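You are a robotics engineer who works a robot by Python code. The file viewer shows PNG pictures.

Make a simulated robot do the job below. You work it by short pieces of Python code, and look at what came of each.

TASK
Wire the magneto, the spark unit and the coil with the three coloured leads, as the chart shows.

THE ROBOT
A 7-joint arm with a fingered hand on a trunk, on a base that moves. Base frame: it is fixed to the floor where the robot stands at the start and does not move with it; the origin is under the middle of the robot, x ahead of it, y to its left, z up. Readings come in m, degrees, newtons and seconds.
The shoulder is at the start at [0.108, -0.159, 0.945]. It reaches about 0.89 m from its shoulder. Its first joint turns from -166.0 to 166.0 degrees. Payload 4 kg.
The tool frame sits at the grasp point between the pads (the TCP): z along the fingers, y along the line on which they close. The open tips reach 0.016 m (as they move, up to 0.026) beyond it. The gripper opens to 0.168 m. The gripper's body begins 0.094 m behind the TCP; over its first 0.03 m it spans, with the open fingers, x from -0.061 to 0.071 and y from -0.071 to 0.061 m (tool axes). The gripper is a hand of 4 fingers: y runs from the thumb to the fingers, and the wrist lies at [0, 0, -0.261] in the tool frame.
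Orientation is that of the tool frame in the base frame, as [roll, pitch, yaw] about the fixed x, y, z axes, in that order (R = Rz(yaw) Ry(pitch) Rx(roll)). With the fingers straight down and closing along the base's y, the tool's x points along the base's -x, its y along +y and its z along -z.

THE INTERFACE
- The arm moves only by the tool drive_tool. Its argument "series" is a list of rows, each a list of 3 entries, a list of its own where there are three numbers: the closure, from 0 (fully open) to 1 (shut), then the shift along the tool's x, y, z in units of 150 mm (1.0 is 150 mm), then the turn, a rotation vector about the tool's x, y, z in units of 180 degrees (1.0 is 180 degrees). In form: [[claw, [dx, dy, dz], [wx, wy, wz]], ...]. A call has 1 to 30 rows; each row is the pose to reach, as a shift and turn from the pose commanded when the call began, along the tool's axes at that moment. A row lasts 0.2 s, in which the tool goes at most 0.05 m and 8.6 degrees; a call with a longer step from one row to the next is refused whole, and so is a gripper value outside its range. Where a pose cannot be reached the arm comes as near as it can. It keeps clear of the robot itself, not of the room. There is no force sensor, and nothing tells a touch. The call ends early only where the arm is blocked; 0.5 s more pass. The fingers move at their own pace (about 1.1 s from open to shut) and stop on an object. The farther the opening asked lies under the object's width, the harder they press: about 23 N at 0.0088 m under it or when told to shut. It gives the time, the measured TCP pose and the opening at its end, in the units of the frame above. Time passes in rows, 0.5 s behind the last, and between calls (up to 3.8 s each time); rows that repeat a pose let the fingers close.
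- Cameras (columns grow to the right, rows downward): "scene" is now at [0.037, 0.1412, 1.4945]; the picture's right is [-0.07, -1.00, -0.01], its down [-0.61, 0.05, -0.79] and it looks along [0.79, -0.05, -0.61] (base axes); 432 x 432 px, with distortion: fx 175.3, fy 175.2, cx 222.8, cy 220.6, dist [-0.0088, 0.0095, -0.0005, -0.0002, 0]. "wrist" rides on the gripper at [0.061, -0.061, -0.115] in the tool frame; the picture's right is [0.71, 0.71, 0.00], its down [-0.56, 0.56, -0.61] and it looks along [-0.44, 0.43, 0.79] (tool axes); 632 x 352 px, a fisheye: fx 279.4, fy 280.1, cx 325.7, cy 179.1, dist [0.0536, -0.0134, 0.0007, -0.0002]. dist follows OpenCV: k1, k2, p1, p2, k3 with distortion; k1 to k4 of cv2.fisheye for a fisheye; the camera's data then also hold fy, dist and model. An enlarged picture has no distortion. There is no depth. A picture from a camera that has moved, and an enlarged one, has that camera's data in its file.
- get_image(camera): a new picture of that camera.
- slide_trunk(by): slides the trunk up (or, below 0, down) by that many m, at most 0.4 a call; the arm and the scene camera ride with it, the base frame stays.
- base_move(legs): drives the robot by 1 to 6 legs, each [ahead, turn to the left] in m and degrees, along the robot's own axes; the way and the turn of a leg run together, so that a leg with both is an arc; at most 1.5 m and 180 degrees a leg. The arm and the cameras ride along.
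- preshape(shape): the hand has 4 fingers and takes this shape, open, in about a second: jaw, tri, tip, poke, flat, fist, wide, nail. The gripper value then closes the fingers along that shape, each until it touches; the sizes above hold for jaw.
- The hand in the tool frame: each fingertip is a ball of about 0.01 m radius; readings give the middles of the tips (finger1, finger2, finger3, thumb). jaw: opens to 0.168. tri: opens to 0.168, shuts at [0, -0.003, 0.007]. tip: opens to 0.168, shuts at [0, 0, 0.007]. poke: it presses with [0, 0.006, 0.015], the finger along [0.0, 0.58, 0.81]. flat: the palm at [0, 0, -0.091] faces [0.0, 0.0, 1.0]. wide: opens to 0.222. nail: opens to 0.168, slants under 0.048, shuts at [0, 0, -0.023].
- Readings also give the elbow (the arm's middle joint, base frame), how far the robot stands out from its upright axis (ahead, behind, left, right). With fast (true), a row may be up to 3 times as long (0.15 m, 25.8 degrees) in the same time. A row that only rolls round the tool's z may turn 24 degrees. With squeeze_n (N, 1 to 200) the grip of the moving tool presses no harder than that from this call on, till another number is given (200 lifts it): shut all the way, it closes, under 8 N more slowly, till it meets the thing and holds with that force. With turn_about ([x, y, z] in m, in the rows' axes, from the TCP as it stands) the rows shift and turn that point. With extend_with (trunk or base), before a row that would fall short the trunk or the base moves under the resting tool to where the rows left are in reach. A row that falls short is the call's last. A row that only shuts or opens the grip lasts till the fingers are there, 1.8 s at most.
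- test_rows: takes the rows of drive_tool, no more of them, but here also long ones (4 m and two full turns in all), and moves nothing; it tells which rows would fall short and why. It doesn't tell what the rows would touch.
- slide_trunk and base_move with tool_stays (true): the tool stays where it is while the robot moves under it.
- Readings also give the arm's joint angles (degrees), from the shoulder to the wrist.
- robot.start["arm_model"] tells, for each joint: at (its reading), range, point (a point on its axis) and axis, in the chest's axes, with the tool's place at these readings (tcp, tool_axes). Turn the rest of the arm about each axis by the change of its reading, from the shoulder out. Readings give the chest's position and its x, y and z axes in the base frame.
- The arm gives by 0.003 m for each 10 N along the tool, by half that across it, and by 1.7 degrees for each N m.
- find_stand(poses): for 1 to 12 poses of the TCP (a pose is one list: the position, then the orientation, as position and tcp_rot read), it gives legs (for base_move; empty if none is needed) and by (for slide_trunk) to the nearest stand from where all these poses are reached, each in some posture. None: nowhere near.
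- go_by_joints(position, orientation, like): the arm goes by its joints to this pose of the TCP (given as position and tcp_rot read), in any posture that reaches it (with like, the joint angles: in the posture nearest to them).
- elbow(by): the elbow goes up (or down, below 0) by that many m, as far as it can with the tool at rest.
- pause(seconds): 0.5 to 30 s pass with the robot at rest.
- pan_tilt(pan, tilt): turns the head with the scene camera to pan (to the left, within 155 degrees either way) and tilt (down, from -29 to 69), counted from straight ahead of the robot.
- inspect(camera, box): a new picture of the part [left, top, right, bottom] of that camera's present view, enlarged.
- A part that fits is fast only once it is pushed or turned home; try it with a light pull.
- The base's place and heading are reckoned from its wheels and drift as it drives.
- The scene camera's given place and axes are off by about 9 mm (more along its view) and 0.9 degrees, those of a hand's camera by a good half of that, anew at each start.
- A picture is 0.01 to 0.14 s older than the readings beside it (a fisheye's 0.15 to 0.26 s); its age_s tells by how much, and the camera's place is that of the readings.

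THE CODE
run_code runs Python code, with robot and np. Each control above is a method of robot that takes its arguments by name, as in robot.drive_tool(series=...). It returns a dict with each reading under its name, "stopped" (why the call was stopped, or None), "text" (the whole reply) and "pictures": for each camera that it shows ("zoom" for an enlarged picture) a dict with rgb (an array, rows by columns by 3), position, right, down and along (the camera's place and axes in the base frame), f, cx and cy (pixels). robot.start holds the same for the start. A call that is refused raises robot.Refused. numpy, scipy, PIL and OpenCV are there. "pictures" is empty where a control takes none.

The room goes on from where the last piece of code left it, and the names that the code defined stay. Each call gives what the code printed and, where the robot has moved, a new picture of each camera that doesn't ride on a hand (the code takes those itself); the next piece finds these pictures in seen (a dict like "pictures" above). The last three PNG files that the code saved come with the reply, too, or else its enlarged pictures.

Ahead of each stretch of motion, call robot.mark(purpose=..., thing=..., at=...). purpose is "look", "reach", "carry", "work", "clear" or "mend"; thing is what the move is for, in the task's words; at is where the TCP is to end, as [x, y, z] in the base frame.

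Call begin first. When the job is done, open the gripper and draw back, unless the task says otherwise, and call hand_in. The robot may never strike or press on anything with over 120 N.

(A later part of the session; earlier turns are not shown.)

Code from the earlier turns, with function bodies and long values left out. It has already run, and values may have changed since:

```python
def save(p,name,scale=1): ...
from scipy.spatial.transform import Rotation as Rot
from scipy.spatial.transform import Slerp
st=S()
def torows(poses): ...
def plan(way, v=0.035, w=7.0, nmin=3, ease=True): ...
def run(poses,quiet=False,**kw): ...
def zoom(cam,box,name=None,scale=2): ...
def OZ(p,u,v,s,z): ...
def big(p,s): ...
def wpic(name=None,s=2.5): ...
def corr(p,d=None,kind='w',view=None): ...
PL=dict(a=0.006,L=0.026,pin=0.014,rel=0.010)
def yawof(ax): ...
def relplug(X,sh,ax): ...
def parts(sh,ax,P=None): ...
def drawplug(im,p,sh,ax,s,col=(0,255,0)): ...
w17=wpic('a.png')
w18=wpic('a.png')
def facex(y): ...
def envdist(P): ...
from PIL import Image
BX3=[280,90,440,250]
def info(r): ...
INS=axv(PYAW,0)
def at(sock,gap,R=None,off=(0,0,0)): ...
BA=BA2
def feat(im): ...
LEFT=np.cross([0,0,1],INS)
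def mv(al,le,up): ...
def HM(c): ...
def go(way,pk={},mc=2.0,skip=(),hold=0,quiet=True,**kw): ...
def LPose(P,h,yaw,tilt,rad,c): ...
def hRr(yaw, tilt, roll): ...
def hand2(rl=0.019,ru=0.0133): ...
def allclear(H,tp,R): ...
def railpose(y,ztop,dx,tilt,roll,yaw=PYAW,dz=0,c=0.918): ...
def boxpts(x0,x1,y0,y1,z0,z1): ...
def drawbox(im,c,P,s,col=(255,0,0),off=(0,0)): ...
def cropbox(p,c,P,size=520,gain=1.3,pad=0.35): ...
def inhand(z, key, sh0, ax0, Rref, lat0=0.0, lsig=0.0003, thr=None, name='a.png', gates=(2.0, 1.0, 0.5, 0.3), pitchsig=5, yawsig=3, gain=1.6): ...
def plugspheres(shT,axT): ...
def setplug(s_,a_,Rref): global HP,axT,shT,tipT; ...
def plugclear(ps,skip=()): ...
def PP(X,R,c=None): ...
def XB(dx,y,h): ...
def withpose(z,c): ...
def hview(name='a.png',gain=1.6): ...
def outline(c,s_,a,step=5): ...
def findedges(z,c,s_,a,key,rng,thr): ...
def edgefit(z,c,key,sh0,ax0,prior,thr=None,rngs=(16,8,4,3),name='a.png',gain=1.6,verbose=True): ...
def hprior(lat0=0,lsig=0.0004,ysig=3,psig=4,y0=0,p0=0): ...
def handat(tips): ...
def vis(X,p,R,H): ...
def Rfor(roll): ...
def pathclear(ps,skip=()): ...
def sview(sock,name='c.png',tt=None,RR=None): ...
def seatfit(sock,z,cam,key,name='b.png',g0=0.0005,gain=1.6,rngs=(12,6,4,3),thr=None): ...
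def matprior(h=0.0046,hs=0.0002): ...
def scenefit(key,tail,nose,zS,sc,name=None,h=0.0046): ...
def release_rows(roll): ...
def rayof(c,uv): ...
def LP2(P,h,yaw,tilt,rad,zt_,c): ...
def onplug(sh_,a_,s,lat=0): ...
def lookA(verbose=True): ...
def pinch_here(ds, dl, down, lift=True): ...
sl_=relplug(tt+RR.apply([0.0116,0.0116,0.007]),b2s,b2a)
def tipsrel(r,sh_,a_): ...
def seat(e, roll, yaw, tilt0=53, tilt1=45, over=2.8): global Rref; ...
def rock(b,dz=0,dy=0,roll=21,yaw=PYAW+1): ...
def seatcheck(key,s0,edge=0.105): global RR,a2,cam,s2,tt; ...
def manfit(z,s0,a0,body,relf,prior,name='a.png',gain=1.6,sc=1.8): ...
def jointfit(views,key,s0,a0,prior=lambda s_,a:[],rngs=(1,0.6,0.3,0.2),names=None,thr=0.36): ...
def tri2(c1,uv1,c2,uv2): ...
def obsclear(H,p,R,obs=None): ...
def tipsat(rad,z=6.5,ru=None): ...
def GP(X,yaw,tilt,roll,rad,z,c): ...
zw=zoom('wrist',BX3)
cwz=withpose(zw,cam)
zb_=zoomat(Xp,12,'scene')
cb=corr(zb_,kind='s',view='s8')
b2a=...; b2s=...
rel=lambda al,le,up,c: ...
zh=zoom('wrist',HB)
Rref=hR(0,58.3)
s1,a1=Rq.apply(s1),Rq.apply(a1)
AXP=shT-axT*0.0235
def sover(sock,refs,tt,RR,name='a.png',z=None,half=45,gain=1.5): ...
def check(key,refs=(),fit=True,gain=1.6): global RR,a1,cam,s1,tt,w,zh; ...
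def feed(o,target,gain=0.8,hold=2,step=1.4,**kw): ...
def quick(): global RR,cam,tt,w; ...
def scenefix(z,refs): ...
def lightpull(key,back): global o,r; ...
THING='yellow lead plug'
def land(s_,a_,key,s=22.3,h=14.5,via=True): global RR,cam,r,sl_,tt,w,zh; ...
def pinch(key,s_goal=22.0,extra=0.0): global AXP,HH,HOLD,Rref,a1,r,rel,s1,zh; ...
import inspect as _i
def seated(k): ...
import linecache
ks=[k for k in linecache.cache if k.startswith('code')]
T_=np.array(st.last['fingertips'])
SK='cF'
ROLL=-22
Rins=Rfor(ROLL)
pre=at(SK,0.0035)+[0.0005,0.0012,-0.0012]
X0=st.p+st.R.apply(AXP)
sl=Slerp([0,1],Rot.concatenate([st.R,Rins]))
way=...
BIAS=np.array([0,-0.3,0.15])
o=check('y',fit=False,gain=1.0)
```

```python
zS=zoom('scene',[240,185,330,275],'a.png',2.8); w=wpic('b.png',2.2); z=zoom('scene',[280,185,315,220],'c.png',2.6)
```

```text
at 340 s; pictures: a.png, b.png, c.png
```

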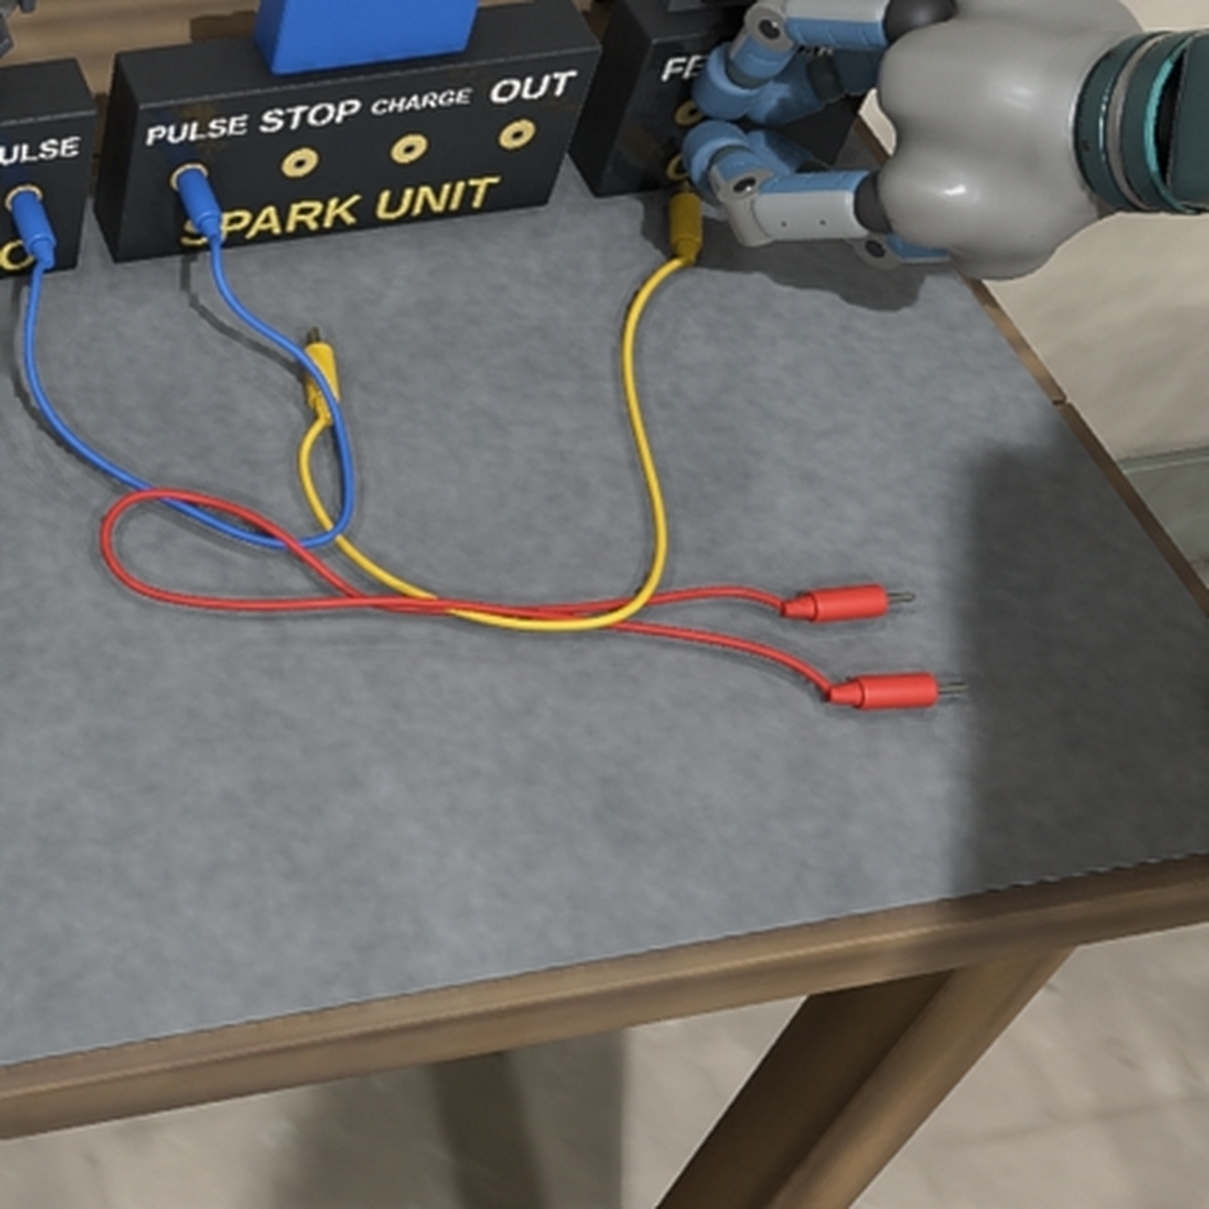

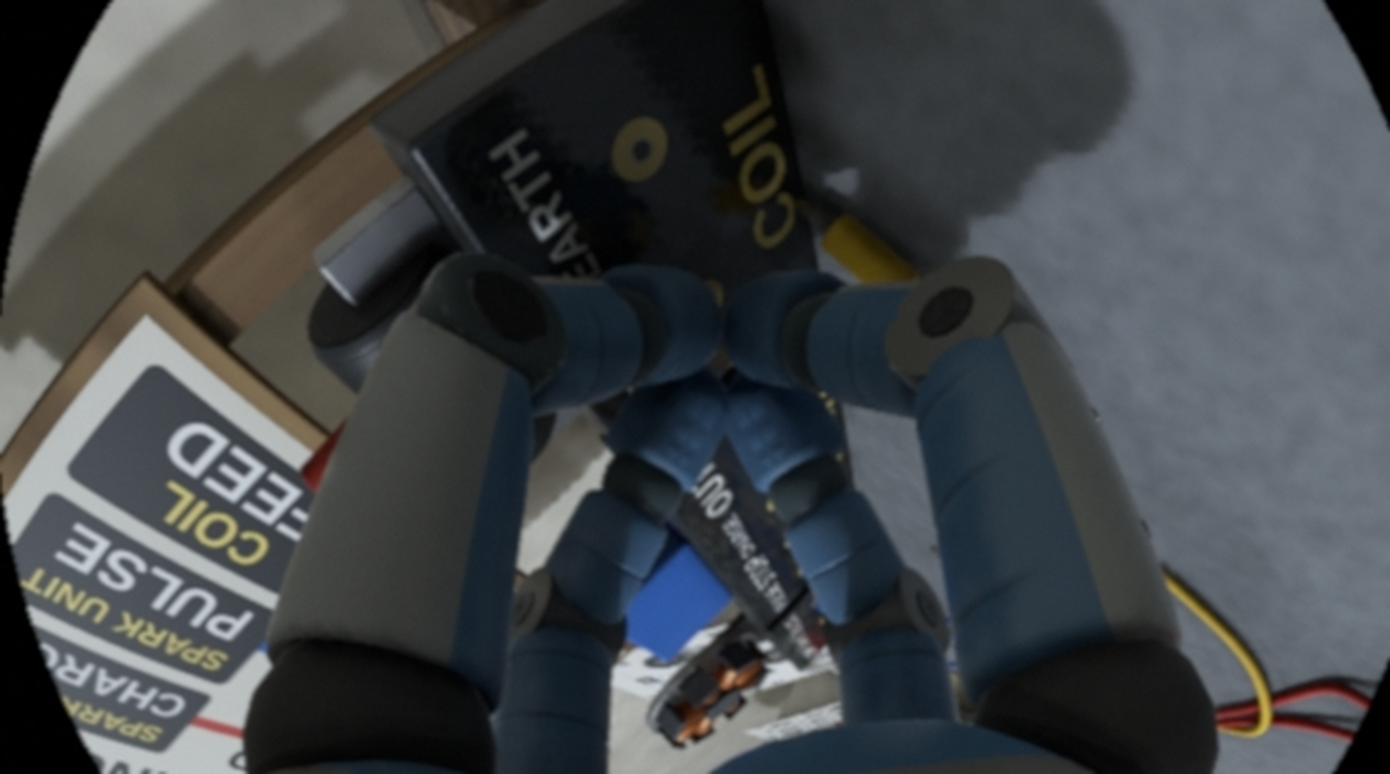

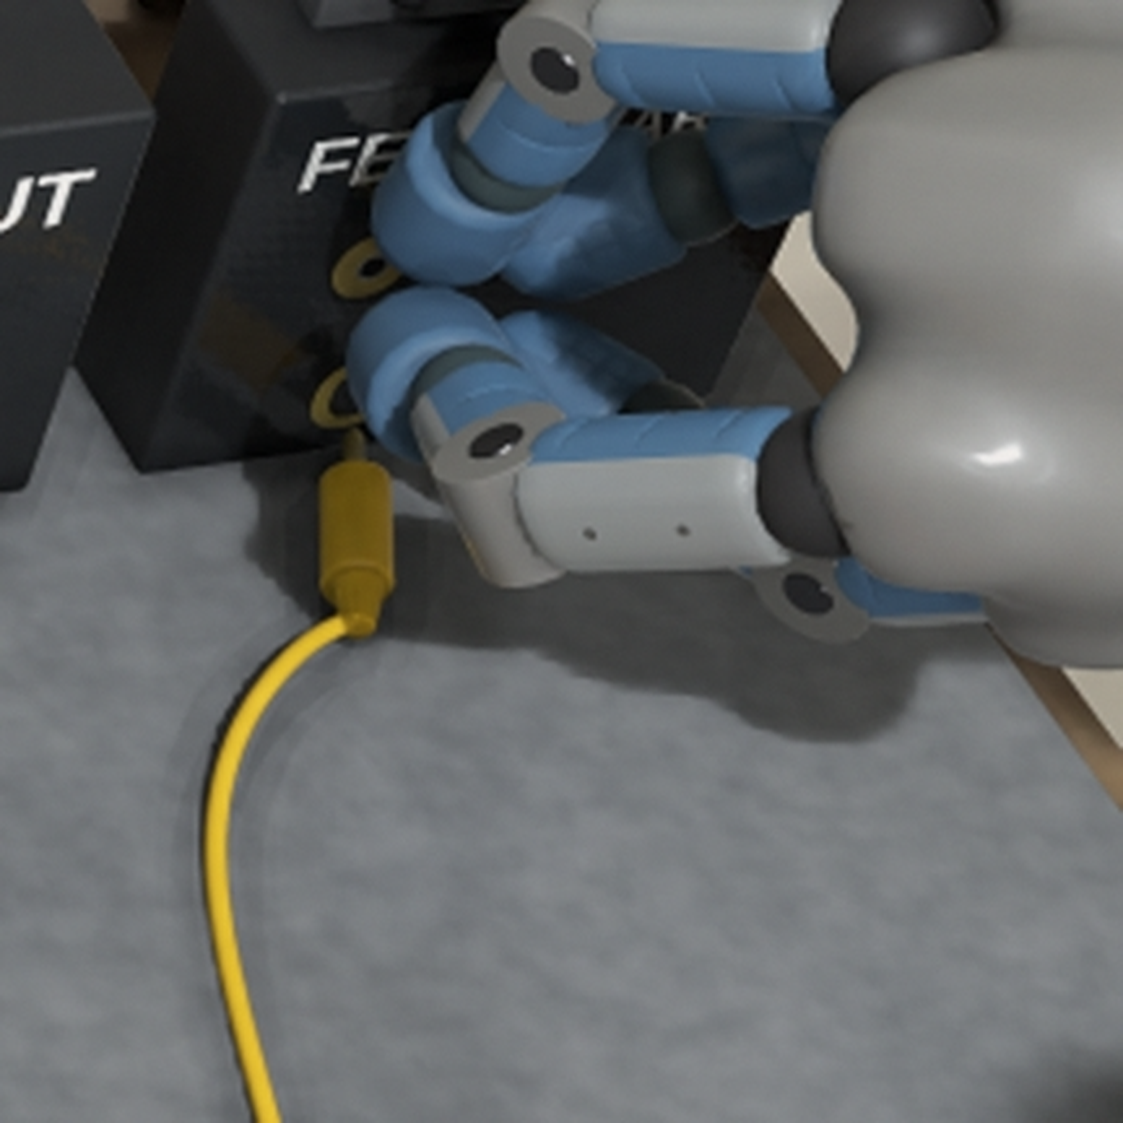

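```python
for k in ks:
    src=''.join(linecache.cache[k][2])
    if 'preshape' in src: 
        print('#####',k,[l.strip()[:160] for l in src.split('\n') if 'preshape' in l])
print(ks[0],ks[1],ks[2])
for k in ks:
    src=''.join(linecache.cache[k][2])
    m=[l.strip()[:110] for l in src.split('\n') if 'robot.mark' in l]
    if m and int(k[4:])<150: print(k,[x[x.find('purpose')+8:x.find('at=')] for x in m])
```

```text
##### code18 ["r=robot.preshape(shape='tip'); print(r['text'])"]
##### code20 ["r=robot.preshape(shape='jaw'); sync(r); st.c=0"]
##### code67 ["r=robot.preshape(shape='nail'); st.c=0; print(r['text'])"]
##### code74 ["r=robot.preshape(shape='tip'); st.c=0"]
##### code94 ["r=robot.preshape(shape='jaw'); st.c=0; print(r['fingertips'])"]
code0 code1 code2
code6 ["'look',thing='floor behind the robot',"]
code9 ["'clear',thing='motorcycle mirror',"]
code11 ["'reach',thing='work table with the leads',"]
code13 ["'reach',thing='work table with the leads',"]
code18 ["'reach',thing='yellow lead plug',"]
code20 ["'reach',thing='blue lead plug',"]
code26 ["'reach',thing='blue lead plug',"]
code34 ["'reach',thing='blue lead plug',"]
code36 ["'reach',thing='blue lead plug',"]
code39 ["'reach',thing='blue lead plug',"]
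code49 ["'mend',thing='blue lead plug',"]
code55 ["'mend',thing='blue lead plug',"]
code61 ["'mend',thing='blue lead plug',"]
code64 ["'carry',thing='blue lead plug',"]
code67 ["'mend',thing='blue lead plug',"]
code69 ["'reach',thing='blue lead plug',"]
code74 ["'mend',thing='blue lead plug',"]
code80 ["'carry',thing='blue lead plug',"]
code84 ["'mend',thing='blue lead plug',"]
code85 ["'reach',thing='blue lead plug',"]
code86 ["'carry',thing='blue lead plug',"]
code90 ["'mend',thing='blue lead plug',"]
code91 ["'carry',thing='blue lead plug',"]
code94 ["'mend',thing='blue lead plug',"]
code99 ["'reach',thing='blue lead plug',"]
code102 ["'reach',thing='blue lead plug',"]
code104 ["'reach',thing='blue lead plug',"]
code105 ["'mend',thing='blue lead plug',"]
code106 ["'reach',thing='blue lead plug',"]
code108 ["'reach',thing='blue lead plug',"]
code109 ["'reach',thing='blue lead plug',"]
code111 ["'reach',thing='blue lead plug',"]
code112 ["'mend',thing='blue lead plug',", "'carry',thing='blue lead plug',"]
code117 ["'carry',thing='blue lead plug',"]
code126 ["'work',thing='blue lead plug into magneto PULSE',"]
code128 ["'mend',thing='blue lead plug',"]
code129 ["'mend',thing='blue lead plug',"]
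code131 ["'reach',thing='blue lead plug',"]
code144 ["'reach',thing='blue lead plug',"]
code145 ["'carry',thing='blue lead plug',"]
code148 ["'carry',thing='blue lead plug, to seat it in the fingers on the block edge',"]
at 340 s; pictures: none, as the robot has not moved
```

```python
save(w18,'a.png',2.4); save(w17,'b.png',2)
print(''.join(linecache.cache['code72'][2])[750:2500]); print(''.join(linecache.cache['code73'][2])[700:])
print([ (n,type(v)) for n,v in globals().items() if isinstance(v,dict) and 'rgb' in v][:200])
```

```text
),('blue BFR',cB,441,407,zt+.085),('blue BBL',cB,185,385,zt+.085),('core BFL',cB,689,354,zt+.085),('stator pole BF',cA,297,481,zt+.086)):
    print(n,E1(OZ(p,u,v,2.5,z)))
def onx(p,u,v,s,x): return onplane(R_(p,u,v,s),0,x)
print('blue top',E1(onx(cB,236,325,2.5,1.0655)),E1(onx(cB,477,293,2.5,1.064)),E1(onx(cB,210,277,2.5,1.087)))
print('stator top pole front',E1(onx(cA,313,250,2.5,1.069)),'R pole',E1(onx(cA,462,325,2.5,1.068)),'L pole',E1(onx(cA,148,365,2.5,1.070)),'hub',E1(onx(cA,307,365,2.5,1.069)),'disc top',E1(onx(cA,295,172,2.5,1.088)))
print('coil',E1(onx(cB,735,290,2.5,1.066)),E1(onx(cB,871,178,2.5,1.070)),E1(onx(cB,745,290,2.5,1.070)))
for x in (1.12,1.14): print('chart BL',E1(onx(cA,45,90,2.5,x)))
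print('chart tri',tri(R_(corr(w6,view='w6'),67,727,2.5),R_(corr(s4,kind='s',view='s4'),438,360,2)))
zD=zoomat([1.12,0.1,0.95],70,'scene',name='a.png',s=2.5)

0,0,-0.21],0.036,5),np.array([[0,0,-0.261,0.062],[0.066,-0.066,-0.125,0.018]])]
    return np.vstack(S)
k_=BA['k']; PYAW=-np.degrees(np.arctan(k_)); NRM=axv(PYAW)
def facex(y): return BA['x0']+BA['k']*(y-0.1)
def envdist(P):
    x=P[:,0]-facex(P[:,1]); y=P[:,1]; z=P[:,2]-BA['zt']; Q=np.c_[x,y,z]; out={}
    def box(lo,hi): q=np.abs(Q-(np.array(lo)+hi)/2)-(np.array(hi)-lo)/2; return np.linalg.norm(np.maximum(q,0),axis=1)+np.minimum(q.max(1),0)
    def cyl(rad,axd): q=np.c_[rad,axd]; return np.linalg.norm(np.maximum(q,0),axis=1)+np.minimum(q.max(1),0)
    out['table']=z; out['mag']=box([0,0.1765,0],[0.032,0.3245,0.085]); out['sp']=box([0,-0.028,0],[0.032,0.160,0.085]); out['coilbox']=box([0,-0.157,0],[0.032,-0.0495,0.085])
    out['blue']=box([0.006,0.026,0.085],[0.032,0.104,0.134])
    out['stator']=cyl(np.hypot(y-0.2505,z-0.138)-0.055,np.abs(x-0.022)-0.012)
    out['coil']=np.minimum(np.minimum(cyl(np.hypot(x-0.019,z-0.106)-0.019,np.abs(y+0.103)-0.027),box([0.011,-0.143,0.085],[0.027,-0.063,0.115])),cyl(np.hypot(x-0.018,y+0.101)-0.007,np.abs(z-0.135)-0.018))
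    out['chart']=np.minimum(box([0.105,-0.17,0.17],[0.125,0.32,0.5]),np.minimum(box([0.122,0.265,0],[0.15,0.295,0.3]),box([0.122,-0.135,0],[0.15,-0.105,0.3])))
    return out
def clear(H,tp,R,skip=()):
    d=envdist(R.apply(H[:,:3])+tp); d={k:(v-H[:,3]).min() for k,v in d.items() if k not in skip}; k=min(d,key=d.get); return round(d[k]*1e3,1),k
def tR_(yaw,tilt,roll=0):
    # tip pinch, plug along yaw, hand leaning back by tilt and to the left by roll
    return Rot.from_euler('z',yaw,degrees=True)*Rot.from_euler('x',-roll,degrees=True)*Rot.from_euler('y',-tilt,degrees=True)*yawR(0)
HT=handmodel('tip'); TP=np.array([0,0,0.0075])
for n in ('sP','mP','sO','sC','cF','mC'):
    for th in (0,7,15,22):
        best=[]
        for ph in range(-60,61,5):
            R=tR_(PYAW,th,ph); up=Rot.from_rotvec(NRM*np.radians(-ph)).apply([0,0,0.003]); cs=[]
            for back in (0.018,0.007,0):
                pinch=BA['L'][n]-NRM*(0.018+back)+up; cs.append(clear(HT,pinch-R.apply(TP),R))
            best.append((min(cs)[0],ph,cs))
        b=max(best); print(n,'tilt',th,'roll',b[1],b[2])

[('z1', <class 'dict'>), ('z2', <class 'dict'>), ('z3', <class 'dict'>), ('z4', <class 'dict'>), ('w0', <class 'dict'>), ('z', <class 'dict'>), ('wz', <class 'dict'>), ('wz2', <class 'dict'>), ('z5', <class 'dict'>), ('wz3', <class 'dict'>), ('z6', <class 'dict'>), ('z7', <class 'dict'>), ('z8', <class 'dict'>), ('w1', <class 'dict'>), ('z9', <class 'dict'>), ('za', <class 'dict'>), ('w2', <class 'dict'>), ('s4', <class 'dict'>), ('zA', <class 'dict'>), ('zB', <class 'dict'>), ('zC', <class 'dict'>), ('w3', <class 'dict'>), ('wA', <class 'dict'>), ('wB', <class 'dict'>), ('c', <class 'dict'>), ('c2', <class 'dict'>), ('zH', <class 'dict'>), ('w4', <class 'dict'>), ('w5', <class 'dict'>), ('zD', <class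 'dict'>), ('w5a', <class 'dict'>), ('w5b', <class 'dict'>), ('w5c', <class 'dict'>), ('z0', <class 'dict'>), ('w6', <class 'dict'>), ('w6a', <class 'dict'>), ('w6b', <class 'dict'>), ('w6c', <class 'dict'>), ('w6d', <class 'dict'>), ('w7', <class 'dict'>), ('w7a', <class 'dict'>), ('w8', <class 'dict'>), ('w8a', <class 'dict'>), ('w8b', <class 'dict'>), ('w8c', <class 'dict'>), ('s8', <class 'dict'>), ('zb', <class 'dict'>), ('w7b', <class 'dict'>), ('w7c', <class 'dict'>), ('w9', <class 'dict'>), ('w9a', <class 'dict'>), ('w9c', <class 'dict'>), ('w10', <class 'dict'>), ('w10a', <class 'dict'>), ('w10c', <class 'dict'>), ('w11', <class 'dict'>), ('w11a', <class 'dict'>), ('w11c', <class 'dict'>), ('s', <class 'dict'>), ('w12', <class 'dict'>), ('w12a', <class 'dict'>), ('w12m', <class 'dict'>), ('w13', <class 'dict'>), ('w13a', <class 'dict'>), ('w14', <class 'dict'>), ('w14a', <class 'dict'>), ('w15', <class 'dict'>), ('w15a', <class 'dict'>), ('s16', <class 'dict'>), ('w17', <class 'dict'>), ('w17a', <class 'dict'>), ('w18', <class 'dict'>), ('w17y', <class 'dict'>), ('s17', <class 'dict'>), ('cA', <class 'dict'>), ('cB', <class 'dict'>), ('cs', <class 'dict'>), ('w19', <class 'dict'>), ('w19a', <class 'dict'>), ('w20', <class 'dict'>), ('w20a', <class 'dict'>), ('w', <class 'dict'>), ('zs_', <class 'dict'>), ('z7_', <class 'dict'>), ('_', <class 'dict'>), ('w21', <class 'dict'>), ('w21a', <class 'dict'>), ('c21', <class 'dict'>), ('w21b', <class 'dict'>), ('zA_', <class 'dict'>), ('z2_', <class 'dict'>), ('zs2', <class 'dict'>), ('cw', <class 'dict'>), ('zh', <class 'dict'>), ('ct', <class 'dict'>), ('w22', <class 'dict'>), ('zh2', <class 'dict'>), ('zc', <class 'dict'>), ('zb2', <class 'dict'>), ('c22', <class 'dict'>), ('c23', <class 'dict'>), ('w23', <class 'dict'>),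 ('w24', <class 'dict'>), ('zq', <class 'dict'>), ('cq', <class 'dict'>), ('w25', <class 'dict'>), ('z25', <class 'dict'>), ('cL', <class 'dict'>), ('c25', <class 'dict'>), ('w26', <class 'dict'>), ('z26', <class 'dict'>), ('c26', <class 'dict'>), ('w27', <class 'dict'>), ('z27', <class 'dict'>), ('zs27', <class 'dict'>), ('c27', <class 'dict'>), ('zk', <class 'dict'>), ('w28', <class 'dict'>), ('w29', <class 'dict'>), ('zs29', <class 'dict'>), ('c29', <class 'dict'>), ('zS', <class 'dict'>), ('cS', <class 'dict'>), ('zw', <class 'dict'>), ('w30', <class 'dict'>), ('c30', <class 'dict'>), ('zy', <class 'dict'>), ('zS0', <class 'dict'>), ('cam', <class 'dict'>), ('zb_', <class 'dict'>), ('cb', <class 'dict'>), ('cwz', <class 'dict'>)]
at 340 s; pictures: a.png, b.png
```

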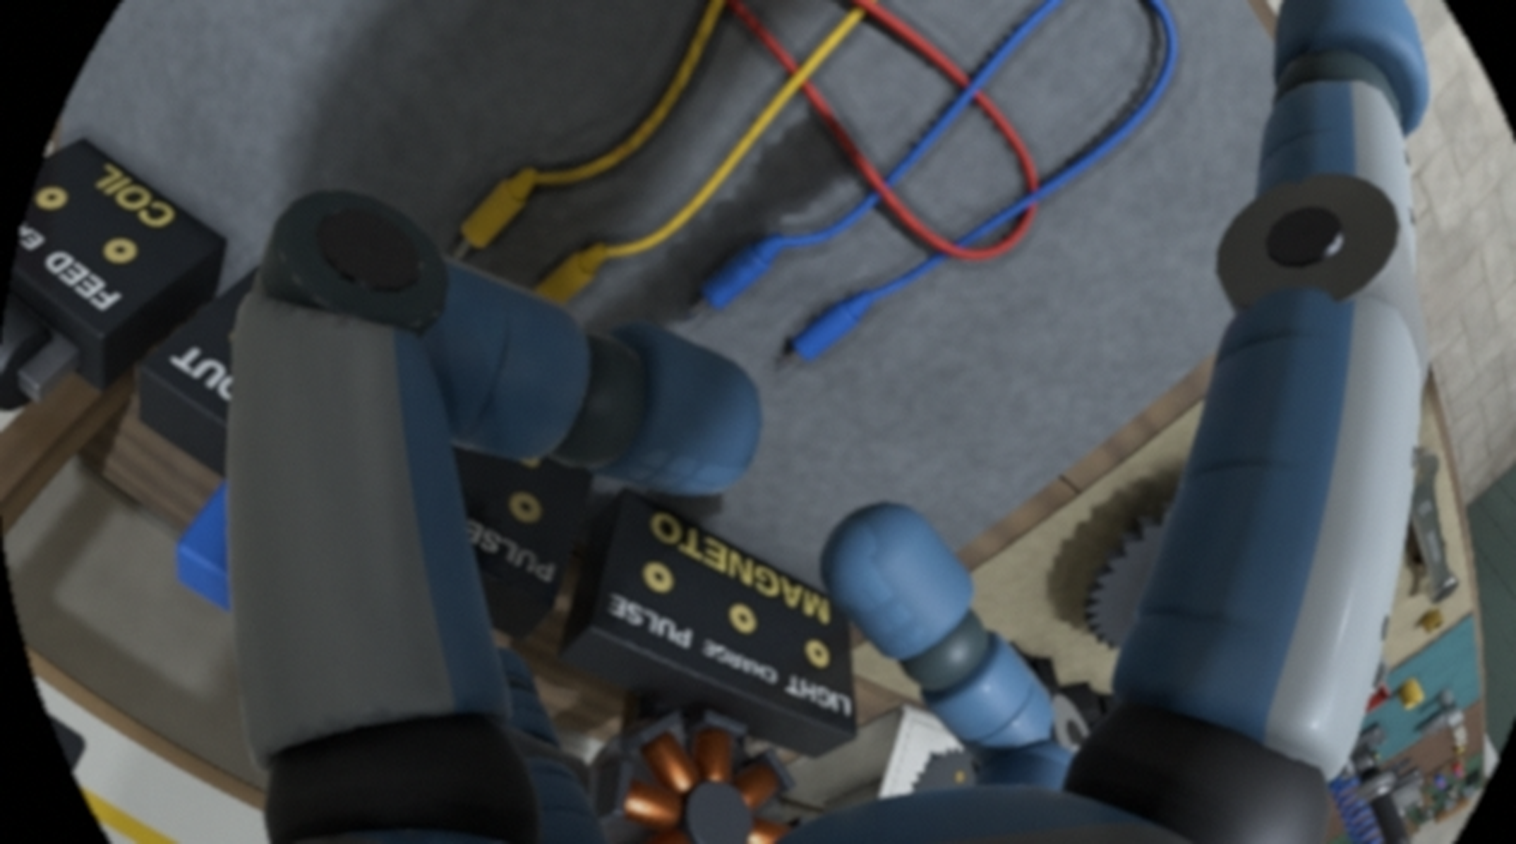

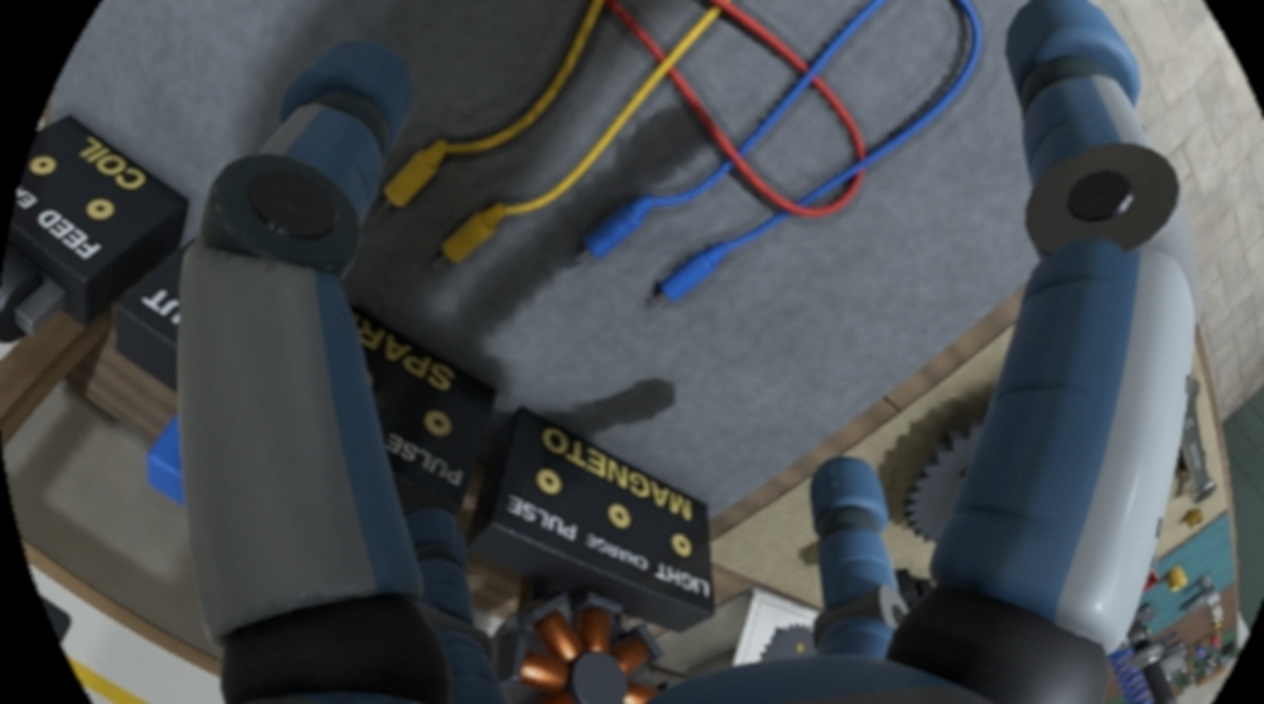

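```python
print(b2s,b2a,np.degrees(np.arcsin(b2a[2])),(onplug(b2s,b2a,22)[2]-BA['zt'])*1e3)
im=np.clip(big(zb_,2.2)*1.5,0,255).astype(np.uint8); drawplug(im,cb,b2s,b2a,2.2); Image.fromarray(im).save('a.png')
im=np.clip(big(zw,1.7)*1.5,0,255).astype(np.uint8); drawplug(im,cwz,b2s,b2a,1.7); Image.fromarray(im).save('b.png')
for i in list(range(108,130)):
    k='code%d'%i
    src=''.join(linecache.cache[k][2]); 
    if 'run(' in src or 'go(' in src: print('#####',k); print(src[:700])
```

```text
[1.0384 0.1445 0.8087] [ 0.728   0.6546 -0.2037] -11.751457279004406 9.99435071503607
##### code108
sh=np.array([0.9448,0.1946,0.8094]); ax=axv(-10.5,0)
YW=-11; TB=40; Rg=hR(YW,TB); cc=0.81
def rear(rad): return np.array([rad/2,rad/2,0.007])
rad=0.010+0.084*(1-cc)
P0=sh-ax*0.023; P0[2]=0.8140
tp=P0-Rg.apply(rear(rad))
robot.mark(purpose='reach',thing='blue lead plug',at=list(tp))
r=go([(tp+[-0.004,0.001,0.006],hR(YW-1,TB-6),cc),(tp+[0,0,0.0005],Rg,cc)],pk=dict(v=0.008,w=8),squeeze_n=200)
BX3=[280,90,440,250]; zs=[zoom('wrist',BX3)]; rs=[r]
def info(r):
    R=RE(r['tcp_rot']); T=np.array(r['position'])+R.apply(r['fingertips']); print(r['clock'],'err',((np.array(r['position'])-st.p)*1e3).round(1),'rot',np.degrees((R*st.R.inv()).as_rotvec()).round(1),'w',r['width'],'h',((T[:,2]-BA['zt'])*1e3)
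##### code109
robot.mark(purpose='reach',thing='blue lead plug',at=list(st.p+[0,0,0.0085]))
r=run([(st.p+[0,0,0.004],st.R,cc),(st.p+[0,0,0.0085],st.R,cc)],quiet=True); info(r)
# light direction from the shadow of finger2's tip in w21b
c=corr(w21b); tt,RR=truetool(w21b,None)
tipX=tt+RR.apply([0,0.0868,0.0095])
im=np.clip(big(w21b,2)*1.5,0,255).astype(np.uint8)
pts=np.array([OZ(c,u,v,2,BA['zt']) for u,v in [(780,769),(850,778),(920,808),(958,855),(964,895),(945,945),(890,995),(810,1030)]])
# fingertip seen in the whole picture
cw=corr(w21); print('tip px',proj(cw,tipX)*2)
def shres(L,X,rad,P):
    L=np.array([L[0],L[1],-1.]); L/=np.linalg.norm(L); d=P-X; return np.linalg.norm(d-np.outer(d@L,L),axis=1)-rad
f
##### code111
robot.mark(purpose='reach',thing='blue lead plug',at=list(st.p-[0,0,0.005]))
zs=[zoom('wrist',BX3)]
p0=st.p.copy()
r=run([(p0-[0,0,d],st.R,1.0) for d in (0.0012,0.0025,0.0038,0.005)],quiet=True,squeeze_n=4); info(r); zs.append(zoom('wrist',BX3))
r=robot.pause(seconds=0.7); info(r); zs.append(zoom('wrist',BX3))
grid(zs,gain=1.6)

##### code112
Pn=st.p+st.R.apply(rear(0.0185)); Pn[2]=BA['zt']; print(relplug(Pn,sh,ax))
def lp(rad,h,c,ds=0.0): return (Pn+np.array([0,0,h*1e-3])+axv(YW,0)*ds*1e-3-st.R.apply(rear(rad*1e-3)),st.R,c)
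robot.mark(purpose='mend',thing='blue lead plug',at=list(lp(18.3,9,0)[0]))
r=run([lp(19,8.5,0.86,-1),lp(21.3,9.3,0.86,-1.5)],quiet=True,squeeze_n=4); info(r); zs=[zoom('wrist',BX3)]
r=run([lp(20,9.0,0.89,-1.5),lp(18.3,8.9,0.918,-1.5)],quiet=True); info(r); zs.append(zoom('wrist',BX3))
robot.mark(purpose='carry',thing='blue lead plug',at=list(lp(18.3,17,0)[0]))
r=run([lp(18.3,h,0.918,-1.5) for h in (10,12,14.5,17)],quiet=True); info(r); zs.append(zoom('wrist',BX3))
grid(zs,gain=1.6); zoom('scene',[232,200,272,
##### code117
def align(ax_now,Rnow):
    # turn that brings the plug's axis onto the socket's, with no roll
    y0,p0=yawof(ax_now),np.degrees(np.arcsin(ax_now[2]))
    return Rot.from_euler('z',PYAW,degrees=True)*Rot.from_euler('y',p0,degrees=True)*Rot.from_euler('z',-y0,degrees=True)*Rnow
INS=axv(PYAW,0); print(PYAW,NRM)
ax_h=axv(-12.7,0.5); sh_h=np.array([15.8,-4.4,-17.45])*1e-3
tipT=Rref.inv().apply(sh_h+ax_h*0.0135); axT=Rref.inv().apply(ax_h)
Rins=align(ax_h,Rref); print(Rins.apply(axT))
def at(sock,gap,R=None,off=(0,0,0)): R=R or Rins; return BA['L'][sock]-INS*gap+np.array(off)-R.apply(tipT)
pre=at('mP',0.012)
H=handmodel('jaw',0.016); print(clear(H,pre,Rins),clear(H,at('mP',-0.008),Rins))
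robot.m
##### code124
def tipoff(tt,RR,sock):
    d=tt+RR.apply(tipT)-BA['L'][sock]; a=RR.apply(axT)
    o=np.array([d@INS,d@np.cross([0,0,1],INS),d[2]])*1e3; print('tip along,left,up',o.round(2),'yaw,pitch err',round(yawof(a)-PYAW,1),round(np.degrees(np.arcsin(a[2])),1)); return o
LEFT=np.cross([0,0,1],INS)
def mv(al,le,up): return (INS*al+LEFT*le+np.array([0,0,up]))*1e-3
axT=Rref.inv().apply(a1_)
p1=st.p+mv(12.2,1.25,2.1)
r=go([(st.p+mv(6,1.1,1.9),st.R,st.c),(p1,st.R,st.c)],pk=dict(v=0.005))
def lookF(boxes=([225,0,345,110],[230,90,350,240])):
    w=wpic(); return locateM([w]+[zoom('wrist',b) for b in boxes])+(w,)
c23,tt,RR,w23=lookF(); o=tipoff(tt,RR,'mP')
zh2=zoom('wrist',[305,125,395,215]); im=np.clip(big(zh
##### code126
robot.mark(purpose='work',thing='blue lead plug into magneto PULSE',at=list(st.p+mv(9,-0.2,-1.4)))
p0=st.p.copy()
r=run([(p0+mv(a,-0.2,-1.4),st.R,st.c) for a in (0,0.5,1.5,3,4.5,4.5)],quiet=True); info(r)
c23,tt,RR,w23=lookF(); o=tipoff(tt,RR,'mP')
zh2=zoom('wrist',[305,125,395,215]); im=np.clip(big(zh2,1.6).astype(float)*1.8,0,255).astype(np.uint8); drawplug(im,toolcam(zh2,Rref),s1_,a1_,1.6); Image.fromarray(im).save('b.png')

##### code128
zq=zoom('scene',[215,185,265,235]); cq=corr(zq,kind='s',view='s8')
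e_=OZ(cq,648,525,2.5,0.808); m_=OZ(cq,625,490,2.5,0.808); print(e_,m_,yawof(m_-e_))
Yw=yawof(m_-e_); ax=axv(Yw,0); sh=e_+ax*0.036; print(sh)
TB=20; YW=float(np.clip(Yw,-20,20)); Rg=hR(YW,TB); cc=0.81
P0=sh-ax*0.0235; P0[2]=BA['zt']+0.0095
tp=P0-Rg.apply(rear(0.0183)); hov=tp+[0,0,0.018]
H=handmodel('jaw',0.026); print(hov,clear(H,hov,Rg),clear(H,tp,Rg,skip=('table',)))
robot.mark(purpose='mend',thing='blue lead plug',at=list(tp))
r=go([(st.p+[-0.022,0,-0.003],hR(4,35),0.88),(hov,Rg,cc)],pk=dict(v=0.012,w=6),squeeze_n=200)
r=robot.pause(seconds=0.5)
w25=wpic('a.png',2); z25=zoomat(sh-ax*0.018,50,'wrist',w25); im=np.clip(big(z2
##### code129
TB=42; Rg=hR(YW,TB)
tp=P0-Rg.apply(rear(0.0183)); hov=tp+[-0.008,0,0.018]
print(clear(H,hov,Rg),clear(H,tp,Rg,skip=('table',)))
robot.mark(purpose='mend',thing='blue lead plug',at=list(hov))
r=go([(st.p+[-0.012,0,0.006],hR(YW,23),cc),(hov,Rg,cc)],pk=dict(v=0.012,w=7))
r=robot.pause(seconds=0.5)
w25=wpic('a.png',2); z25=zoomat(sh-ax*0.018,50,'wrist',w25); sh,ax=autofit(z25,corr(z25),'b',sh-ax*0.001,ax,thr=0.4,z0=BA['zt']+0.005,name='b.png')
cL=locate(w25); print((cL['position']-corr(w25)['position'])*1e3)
at 340 s; pictures: a.png, b.png
```

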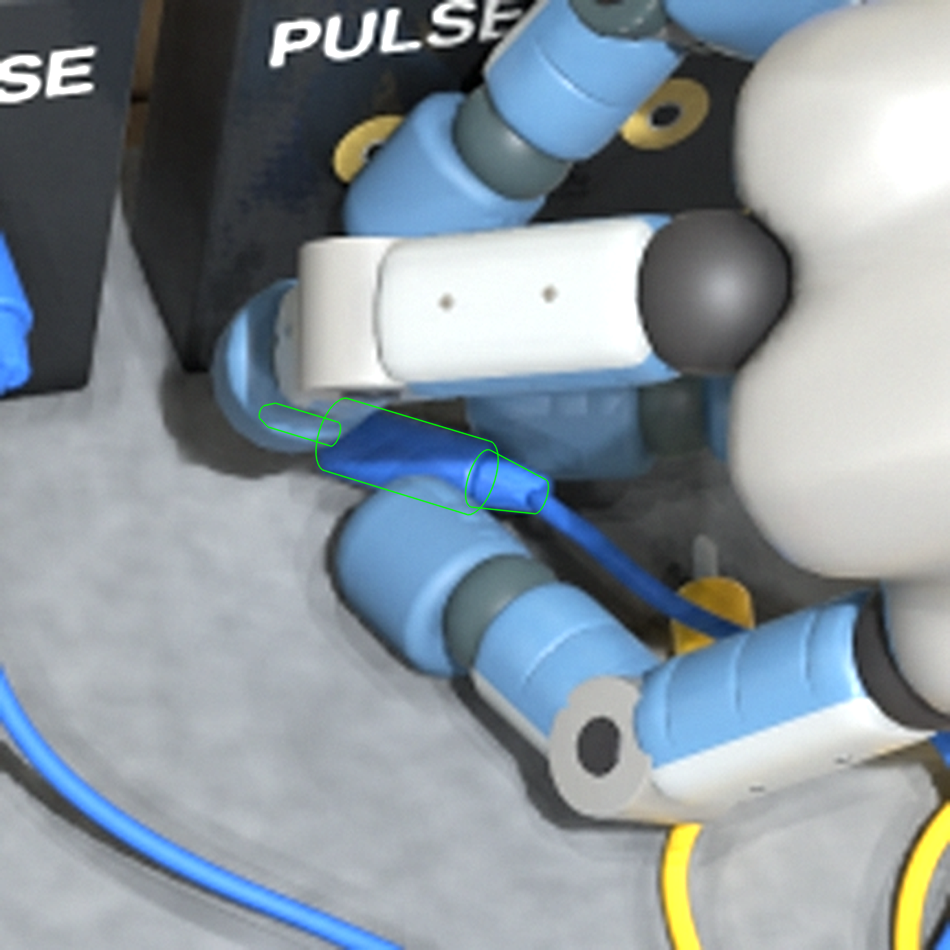

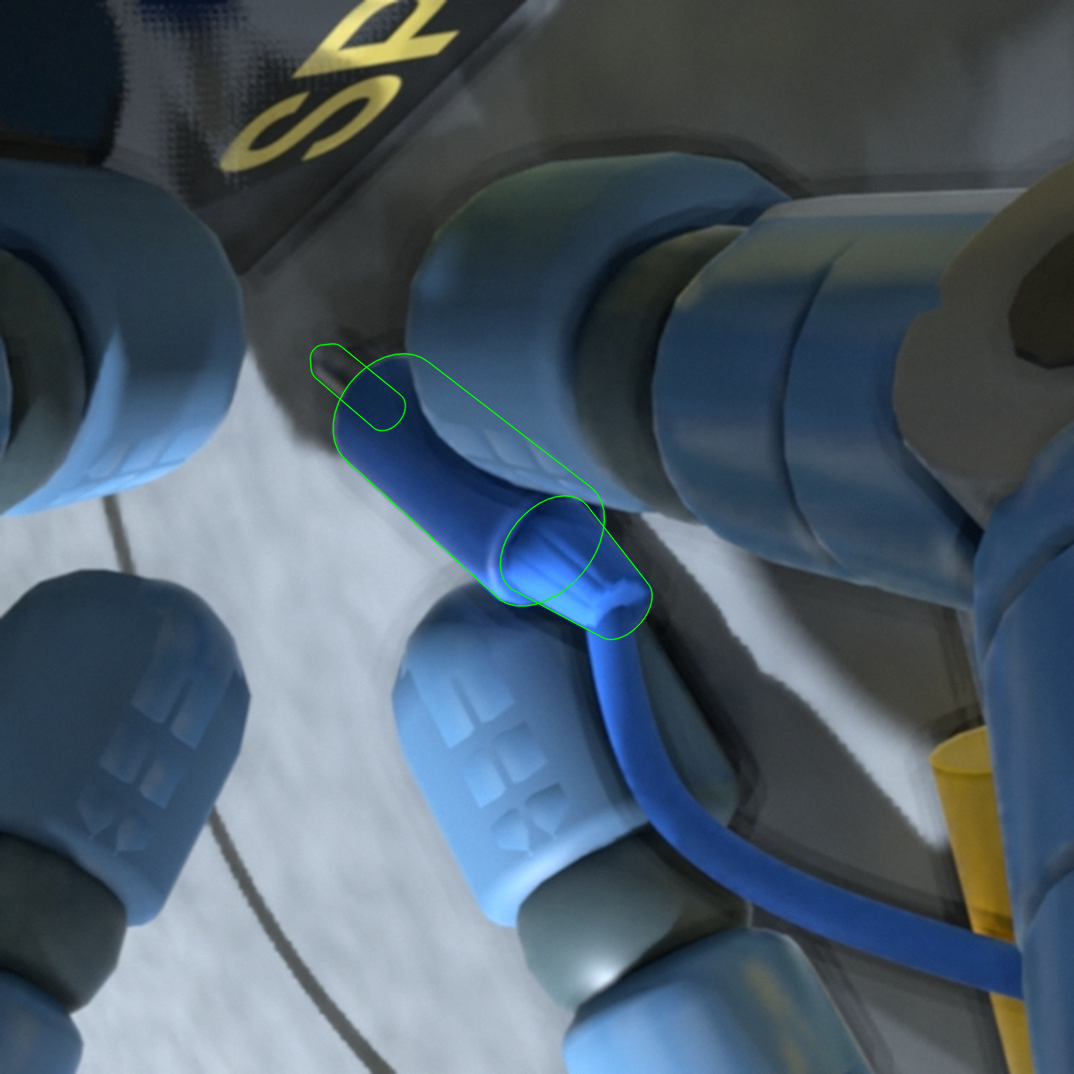

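```python
zc=zoom('scene',[280,185,315,220]); y2s,y2a,zy=scenefit('y',(358,635),(355,465),zc,2.6,name='a.png',h=0.006)
cam,tt,RR,w=lookA(); zw=zoom('wrist',[350,70,440,160]); cwz=withpose(zw,cam); cb=corr(zy,kind='s',view='s8')
y2s,y2a=jointfit([(zw,cwz,25,0.2),(zy,cb,5,0.5)],'y',y2s,y2a,prior=lambda s_,a:[(s_[2]-BA['zt']-0.0060)/0.0003,np.degrees(np.arcsin(a[2]))/1.0],names=['b.png','a.png'])
print('shoulder from face',(facex(y2s[1])-y2s[0])*1e3)
for yw in (yawof(y2a),yawof(y2a)+5):
  for tb in (46,50,54,58):
    for rad in (23.3,21.5):
        p,R,_=LP2(onplug(y2s,y2a,22),10.3,yw,tb,rad,6.5,0); print(round(yw),tb,rad,allclear(handat(tipsat(rad)),p,R))
```

```text
sh [1041.02  -79.73  809.2 ] yaw,pitch [-24.7  -0.1] sd [0.22 0.18 0.2  0.22 0.25] n 34 rms 0.122 tip [1053.19  -85.33  809.17] s23 [1020.12  -70.11  809.24]
n 18 rings 1 y -0.139 0.015 shift [-1.15  1.32  0.64] sd [0.38 0.17 0.3 ] rot [ 0.17  0.3  -0.12] rms 0.77
true-cmd [-0.76 -0.1   0.15] [-0.11  0.38 -0.47]
sh [1041.3  -80.1  809. ] h 5.8 yaw,pitch [-25.  -0.] n [116, 35]
shoulder from face 13.981841732985778
-25 46 23.3 {'table': np.float64(-0.2), 'sp': np.float64(3.0), 'coilbox': np.float64(-4.0)}
-25 46 21.5 {'table': np.float64(-0.2), 'sp': np.float64(4.5), 'coilbox': np.float64(-1.9)}
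-25 50 23.3 {'table': np.float64(-0.2), 'sp': np.float64(6.9), 'coilbox': np.float64(-2.4)}
-25 50 21.5 {'table': np.float64(-0.2), 'sp': np.float64(8.4), 'coilbox': np.float64(-0.4)}
-25 54 23.3 {'table': np.float64(-0.2), 'sp': np.float64(10.9), 'coilbox': np.float64(-0.8)}
-25 54 21.5 {'table': np.float64(-0.2), 'sp': np.float64(12.4), 'coilbox': np.float64(1.1)}
-25 58 23.3 {'table': np.float64(-0.2), 'sp': np.float64(14.0), 'coilbox': np.float64(1.0)}
-25 58 21.5 {'table': np.float64(-0.2), 'sp': np.float64(15.5), 'coilbox': np.float64(2.7)}
-20 46 23.3 {'table': np.float64(-0.2), 'sp': np.float64(5.4), 'coilbox': np.float64(-3.4)}
-20 46 21.5 {'table': np.float64(-0.2), 'sp': np.float64(7.0), 'coilbox': np.float64(-1.3)}
-20 50 23.3 {'table': np.float64(-0.2), 'sp': np.float64(9.8), 'coilbox': np.float64(-1.8)}
-20 50 21.5 {'table': np.float64(-0.2), 'sp': np.float64(11.4), 'coilbox': np.float64(0.2)}
-20 54 23.3 {'table': np.float64(-0.2), 'sp': np.float64(13.1), 'coilbox': np.float64(-0.1)}
-20 54 21.5 {'table': np.float64(-0.2), 'sp': np.float64(14.7), 'coilbox': np.float64(1.8)}
-20 58 23.3 {'table': np.float64(-0.2), 'sp': np.float64(15.9), 'coilbox': np.float64(1.7)}
-20 58 21.5 {'table': np.float64(-0.2), 'sp': np.float64(17.5), 'coilbox': np.float64(3.4)}
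at 340 s; pictures: b.png, a.png
```

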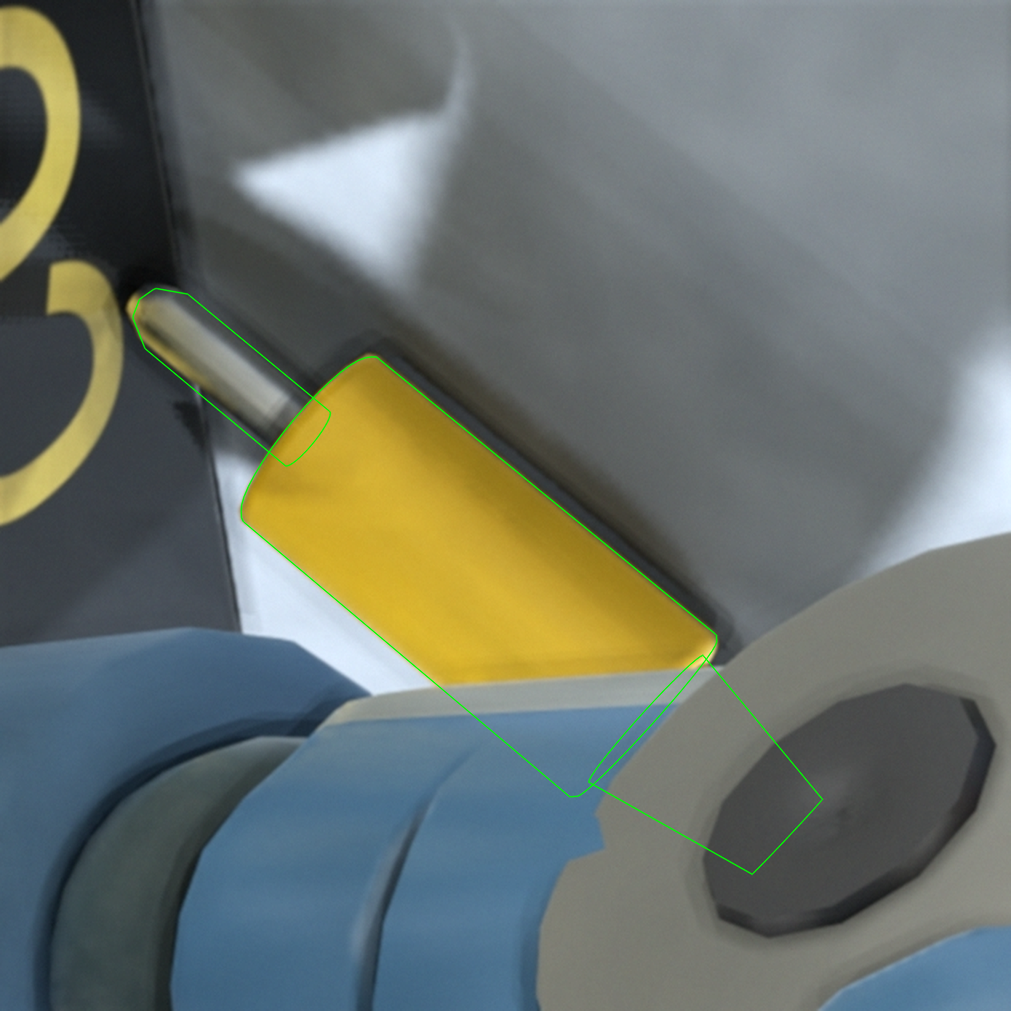

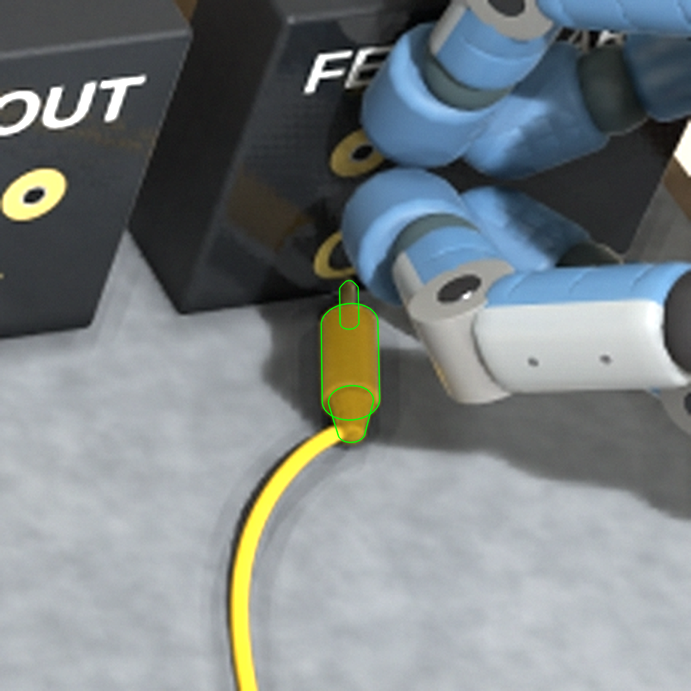

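```python
c_=corr(zc,kind='s',view='s8'); CB=np.array([OZ(c_,u,v,2.6,BA['zt']+0.002) for u,v in [(345,622),(315,640),(290,660),(265,687),(245,715),(230,750),(220,790),(217,835),(217,880),(230,970),(265,1120)]])
def cabclear(H,p,R,CB):
    P=R.apply(H[:,:3])+p; Q=np.vstack([np.linspace(CB[i],CB[i+1],5) for i in range(len(CB)-1)]); return round(float((np.linalg.norm(P[:,None]-Q[None],axis=2)-H[:,3:4]-0.00175).min())*1e3,1)
YW=-24.5; TB=55; OFF=np.array([0.0,-0.0005,0.0008]); HOLD=None; OBS={}
for tb in (50,53,55,57):
    p,R,_=LP2(onplug(y2s,y2a,21.5),10.3,YW,tb,22,6.5,0); H=handat(tipsat(22)); print(tb,allclear(H,p+OFF,R),cabclear(H,p+OFF,R,CB))
C22=0.857
hov=LP2(onplug(y2s,y2a,25),16.5,YW,TB,22,6.5,C22); X0=st.p.copy()
way=[(X0+mv(-9,1,-2),hRr(-2,52.5,-19),0.90),LP2(onplug(y2s,y2a,29),31,-17,54,22,6.5,C22)[:1]+(hRr(-17,54,-6),C22),hov]
ps=plan(way,v=0.009,w=6); print([min(allclear(handat(tipsat(max(15,10+84*(1-c)))),p,R).items(),key=lambda a:a[1]) for p,R,c in ps])
print(robot.test_rows(series=torows(ps))['text'][:40])
```

```text
50 {'table': np.float64(-0.2), 'sp': np.float64(8.1), 'coilbox': np.float64(-1.4)} 5.7
53 {'table': np.float64(-0.2), 'sp': np.float64(11.3), 'coilbox': np.float64(-0.2)} 5.1
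55 {'table': np.float64(-0.2), 'sp': np.float64(13.1), 'coilbox': np.float64(0.6)} 4.8
57 {'table': np.float64(-0.2), 'sp': np.float64(14.6), 'coilbox': np.float64(1.4)} 4.4
[('coilbox', np.float64(7.1)), ('coilbox', np.float64(12.8)), ('coilbox', np.float64(12.1)), ('coilbox', np.float64(11.0)), ('coilbox', np.float64(9.9)), ('coilbox', np.float64(8.6)), ('coilbox', np.float64(6.9)), ('coilbox', np.float64(4.8)), ('coilbox', np.float64(3.8))]
every row is in reach
fingertips at the
at 340 s; pictures: scene
```

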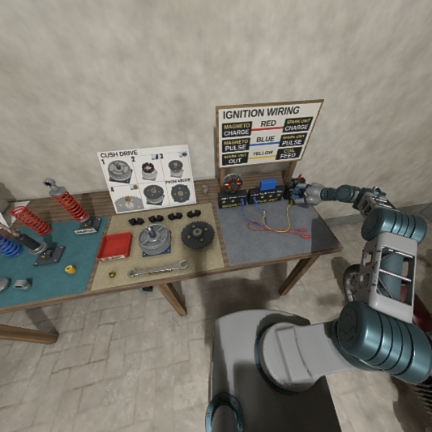

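```python
robot.mark(purpose='mend',thing=THING,at=list(LP2(onplug(y2s,y2a,21.5),10.3,YW,TB,20,6,0)[0]))
r=run(ps+[ps[-1]]*2,quiet=True,squeeze_n=200); info(r)
def overplug(key,s_,a_,box=None,rng=(14,8,5,4)):
    global cam,tt,RR,w,zh,sl_
    cam,tt,RR,w=lookA(); zh=zoom('wrist',box or BX3)
    s_,a_=edgefit(zh,withpose(zh,cam),key,s_,a_,matprior(0.0059),rngs=rng,name='a.png'); save(w,'b.png',2)
    T_=np.array(r['fingertips']); sl_=relplug(tt+RR.apply(T_[:2].mean(0)),s_,a_); print('mid (s,left,up)',sl_.round(1),'ball h',[round((tt+RR.apply(t))[2]*1e3-BA['zt']*1e3,1) for t in T_[:2]],'hand yaw',round(yawof(RR.apply([-1,-1,0])),1),allclear(handat(T_),tt,RR)); return s_,a_
y2s,y2a=overplug('y',y2s,y2a)
```

```text
342.7 err [-0.6  0.1  0.9] rot [0.2 0.  0. ] w 0.0243 h [17.3 17.3 41.6 41.3] [[21.1, -0.3, 6.5], [-0.3, 20.6, 7.1], [-20.7, 0.3, 5.9], [0.0, -21.2, 7.0]]
n 39 rings 3 y -0.139 0.087 shift [-0.6  -0.2  -0.29] sd [0.19 0.21 0.26] rot [0.17 0.27 0.05] rms 0.51
true-cmd [-0.32  0.68  0.43] [0.34 0.04 0.02]
sh [1041.07  -80.17  809.11] yaw,pitch [-24.8   0. ] sd [0.36 0.24 0.2  0.55 0.3 ] n 17 rms 0.044 tip [1053.24  -85.79  809.11] s23 [1020.2   -70.51  809.1 ]
mid (s,left,up) [24.8  1.1 10.9] ball h [np.float64(16.8), np.float64(16.9)] hand yaw -24.9 {'table': np.float64(6.1), 'sp': np.float64(16.0), 'coilbox': np.float64(5.4)}
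at 343 s; pictures: scene, a.png, b.png
```

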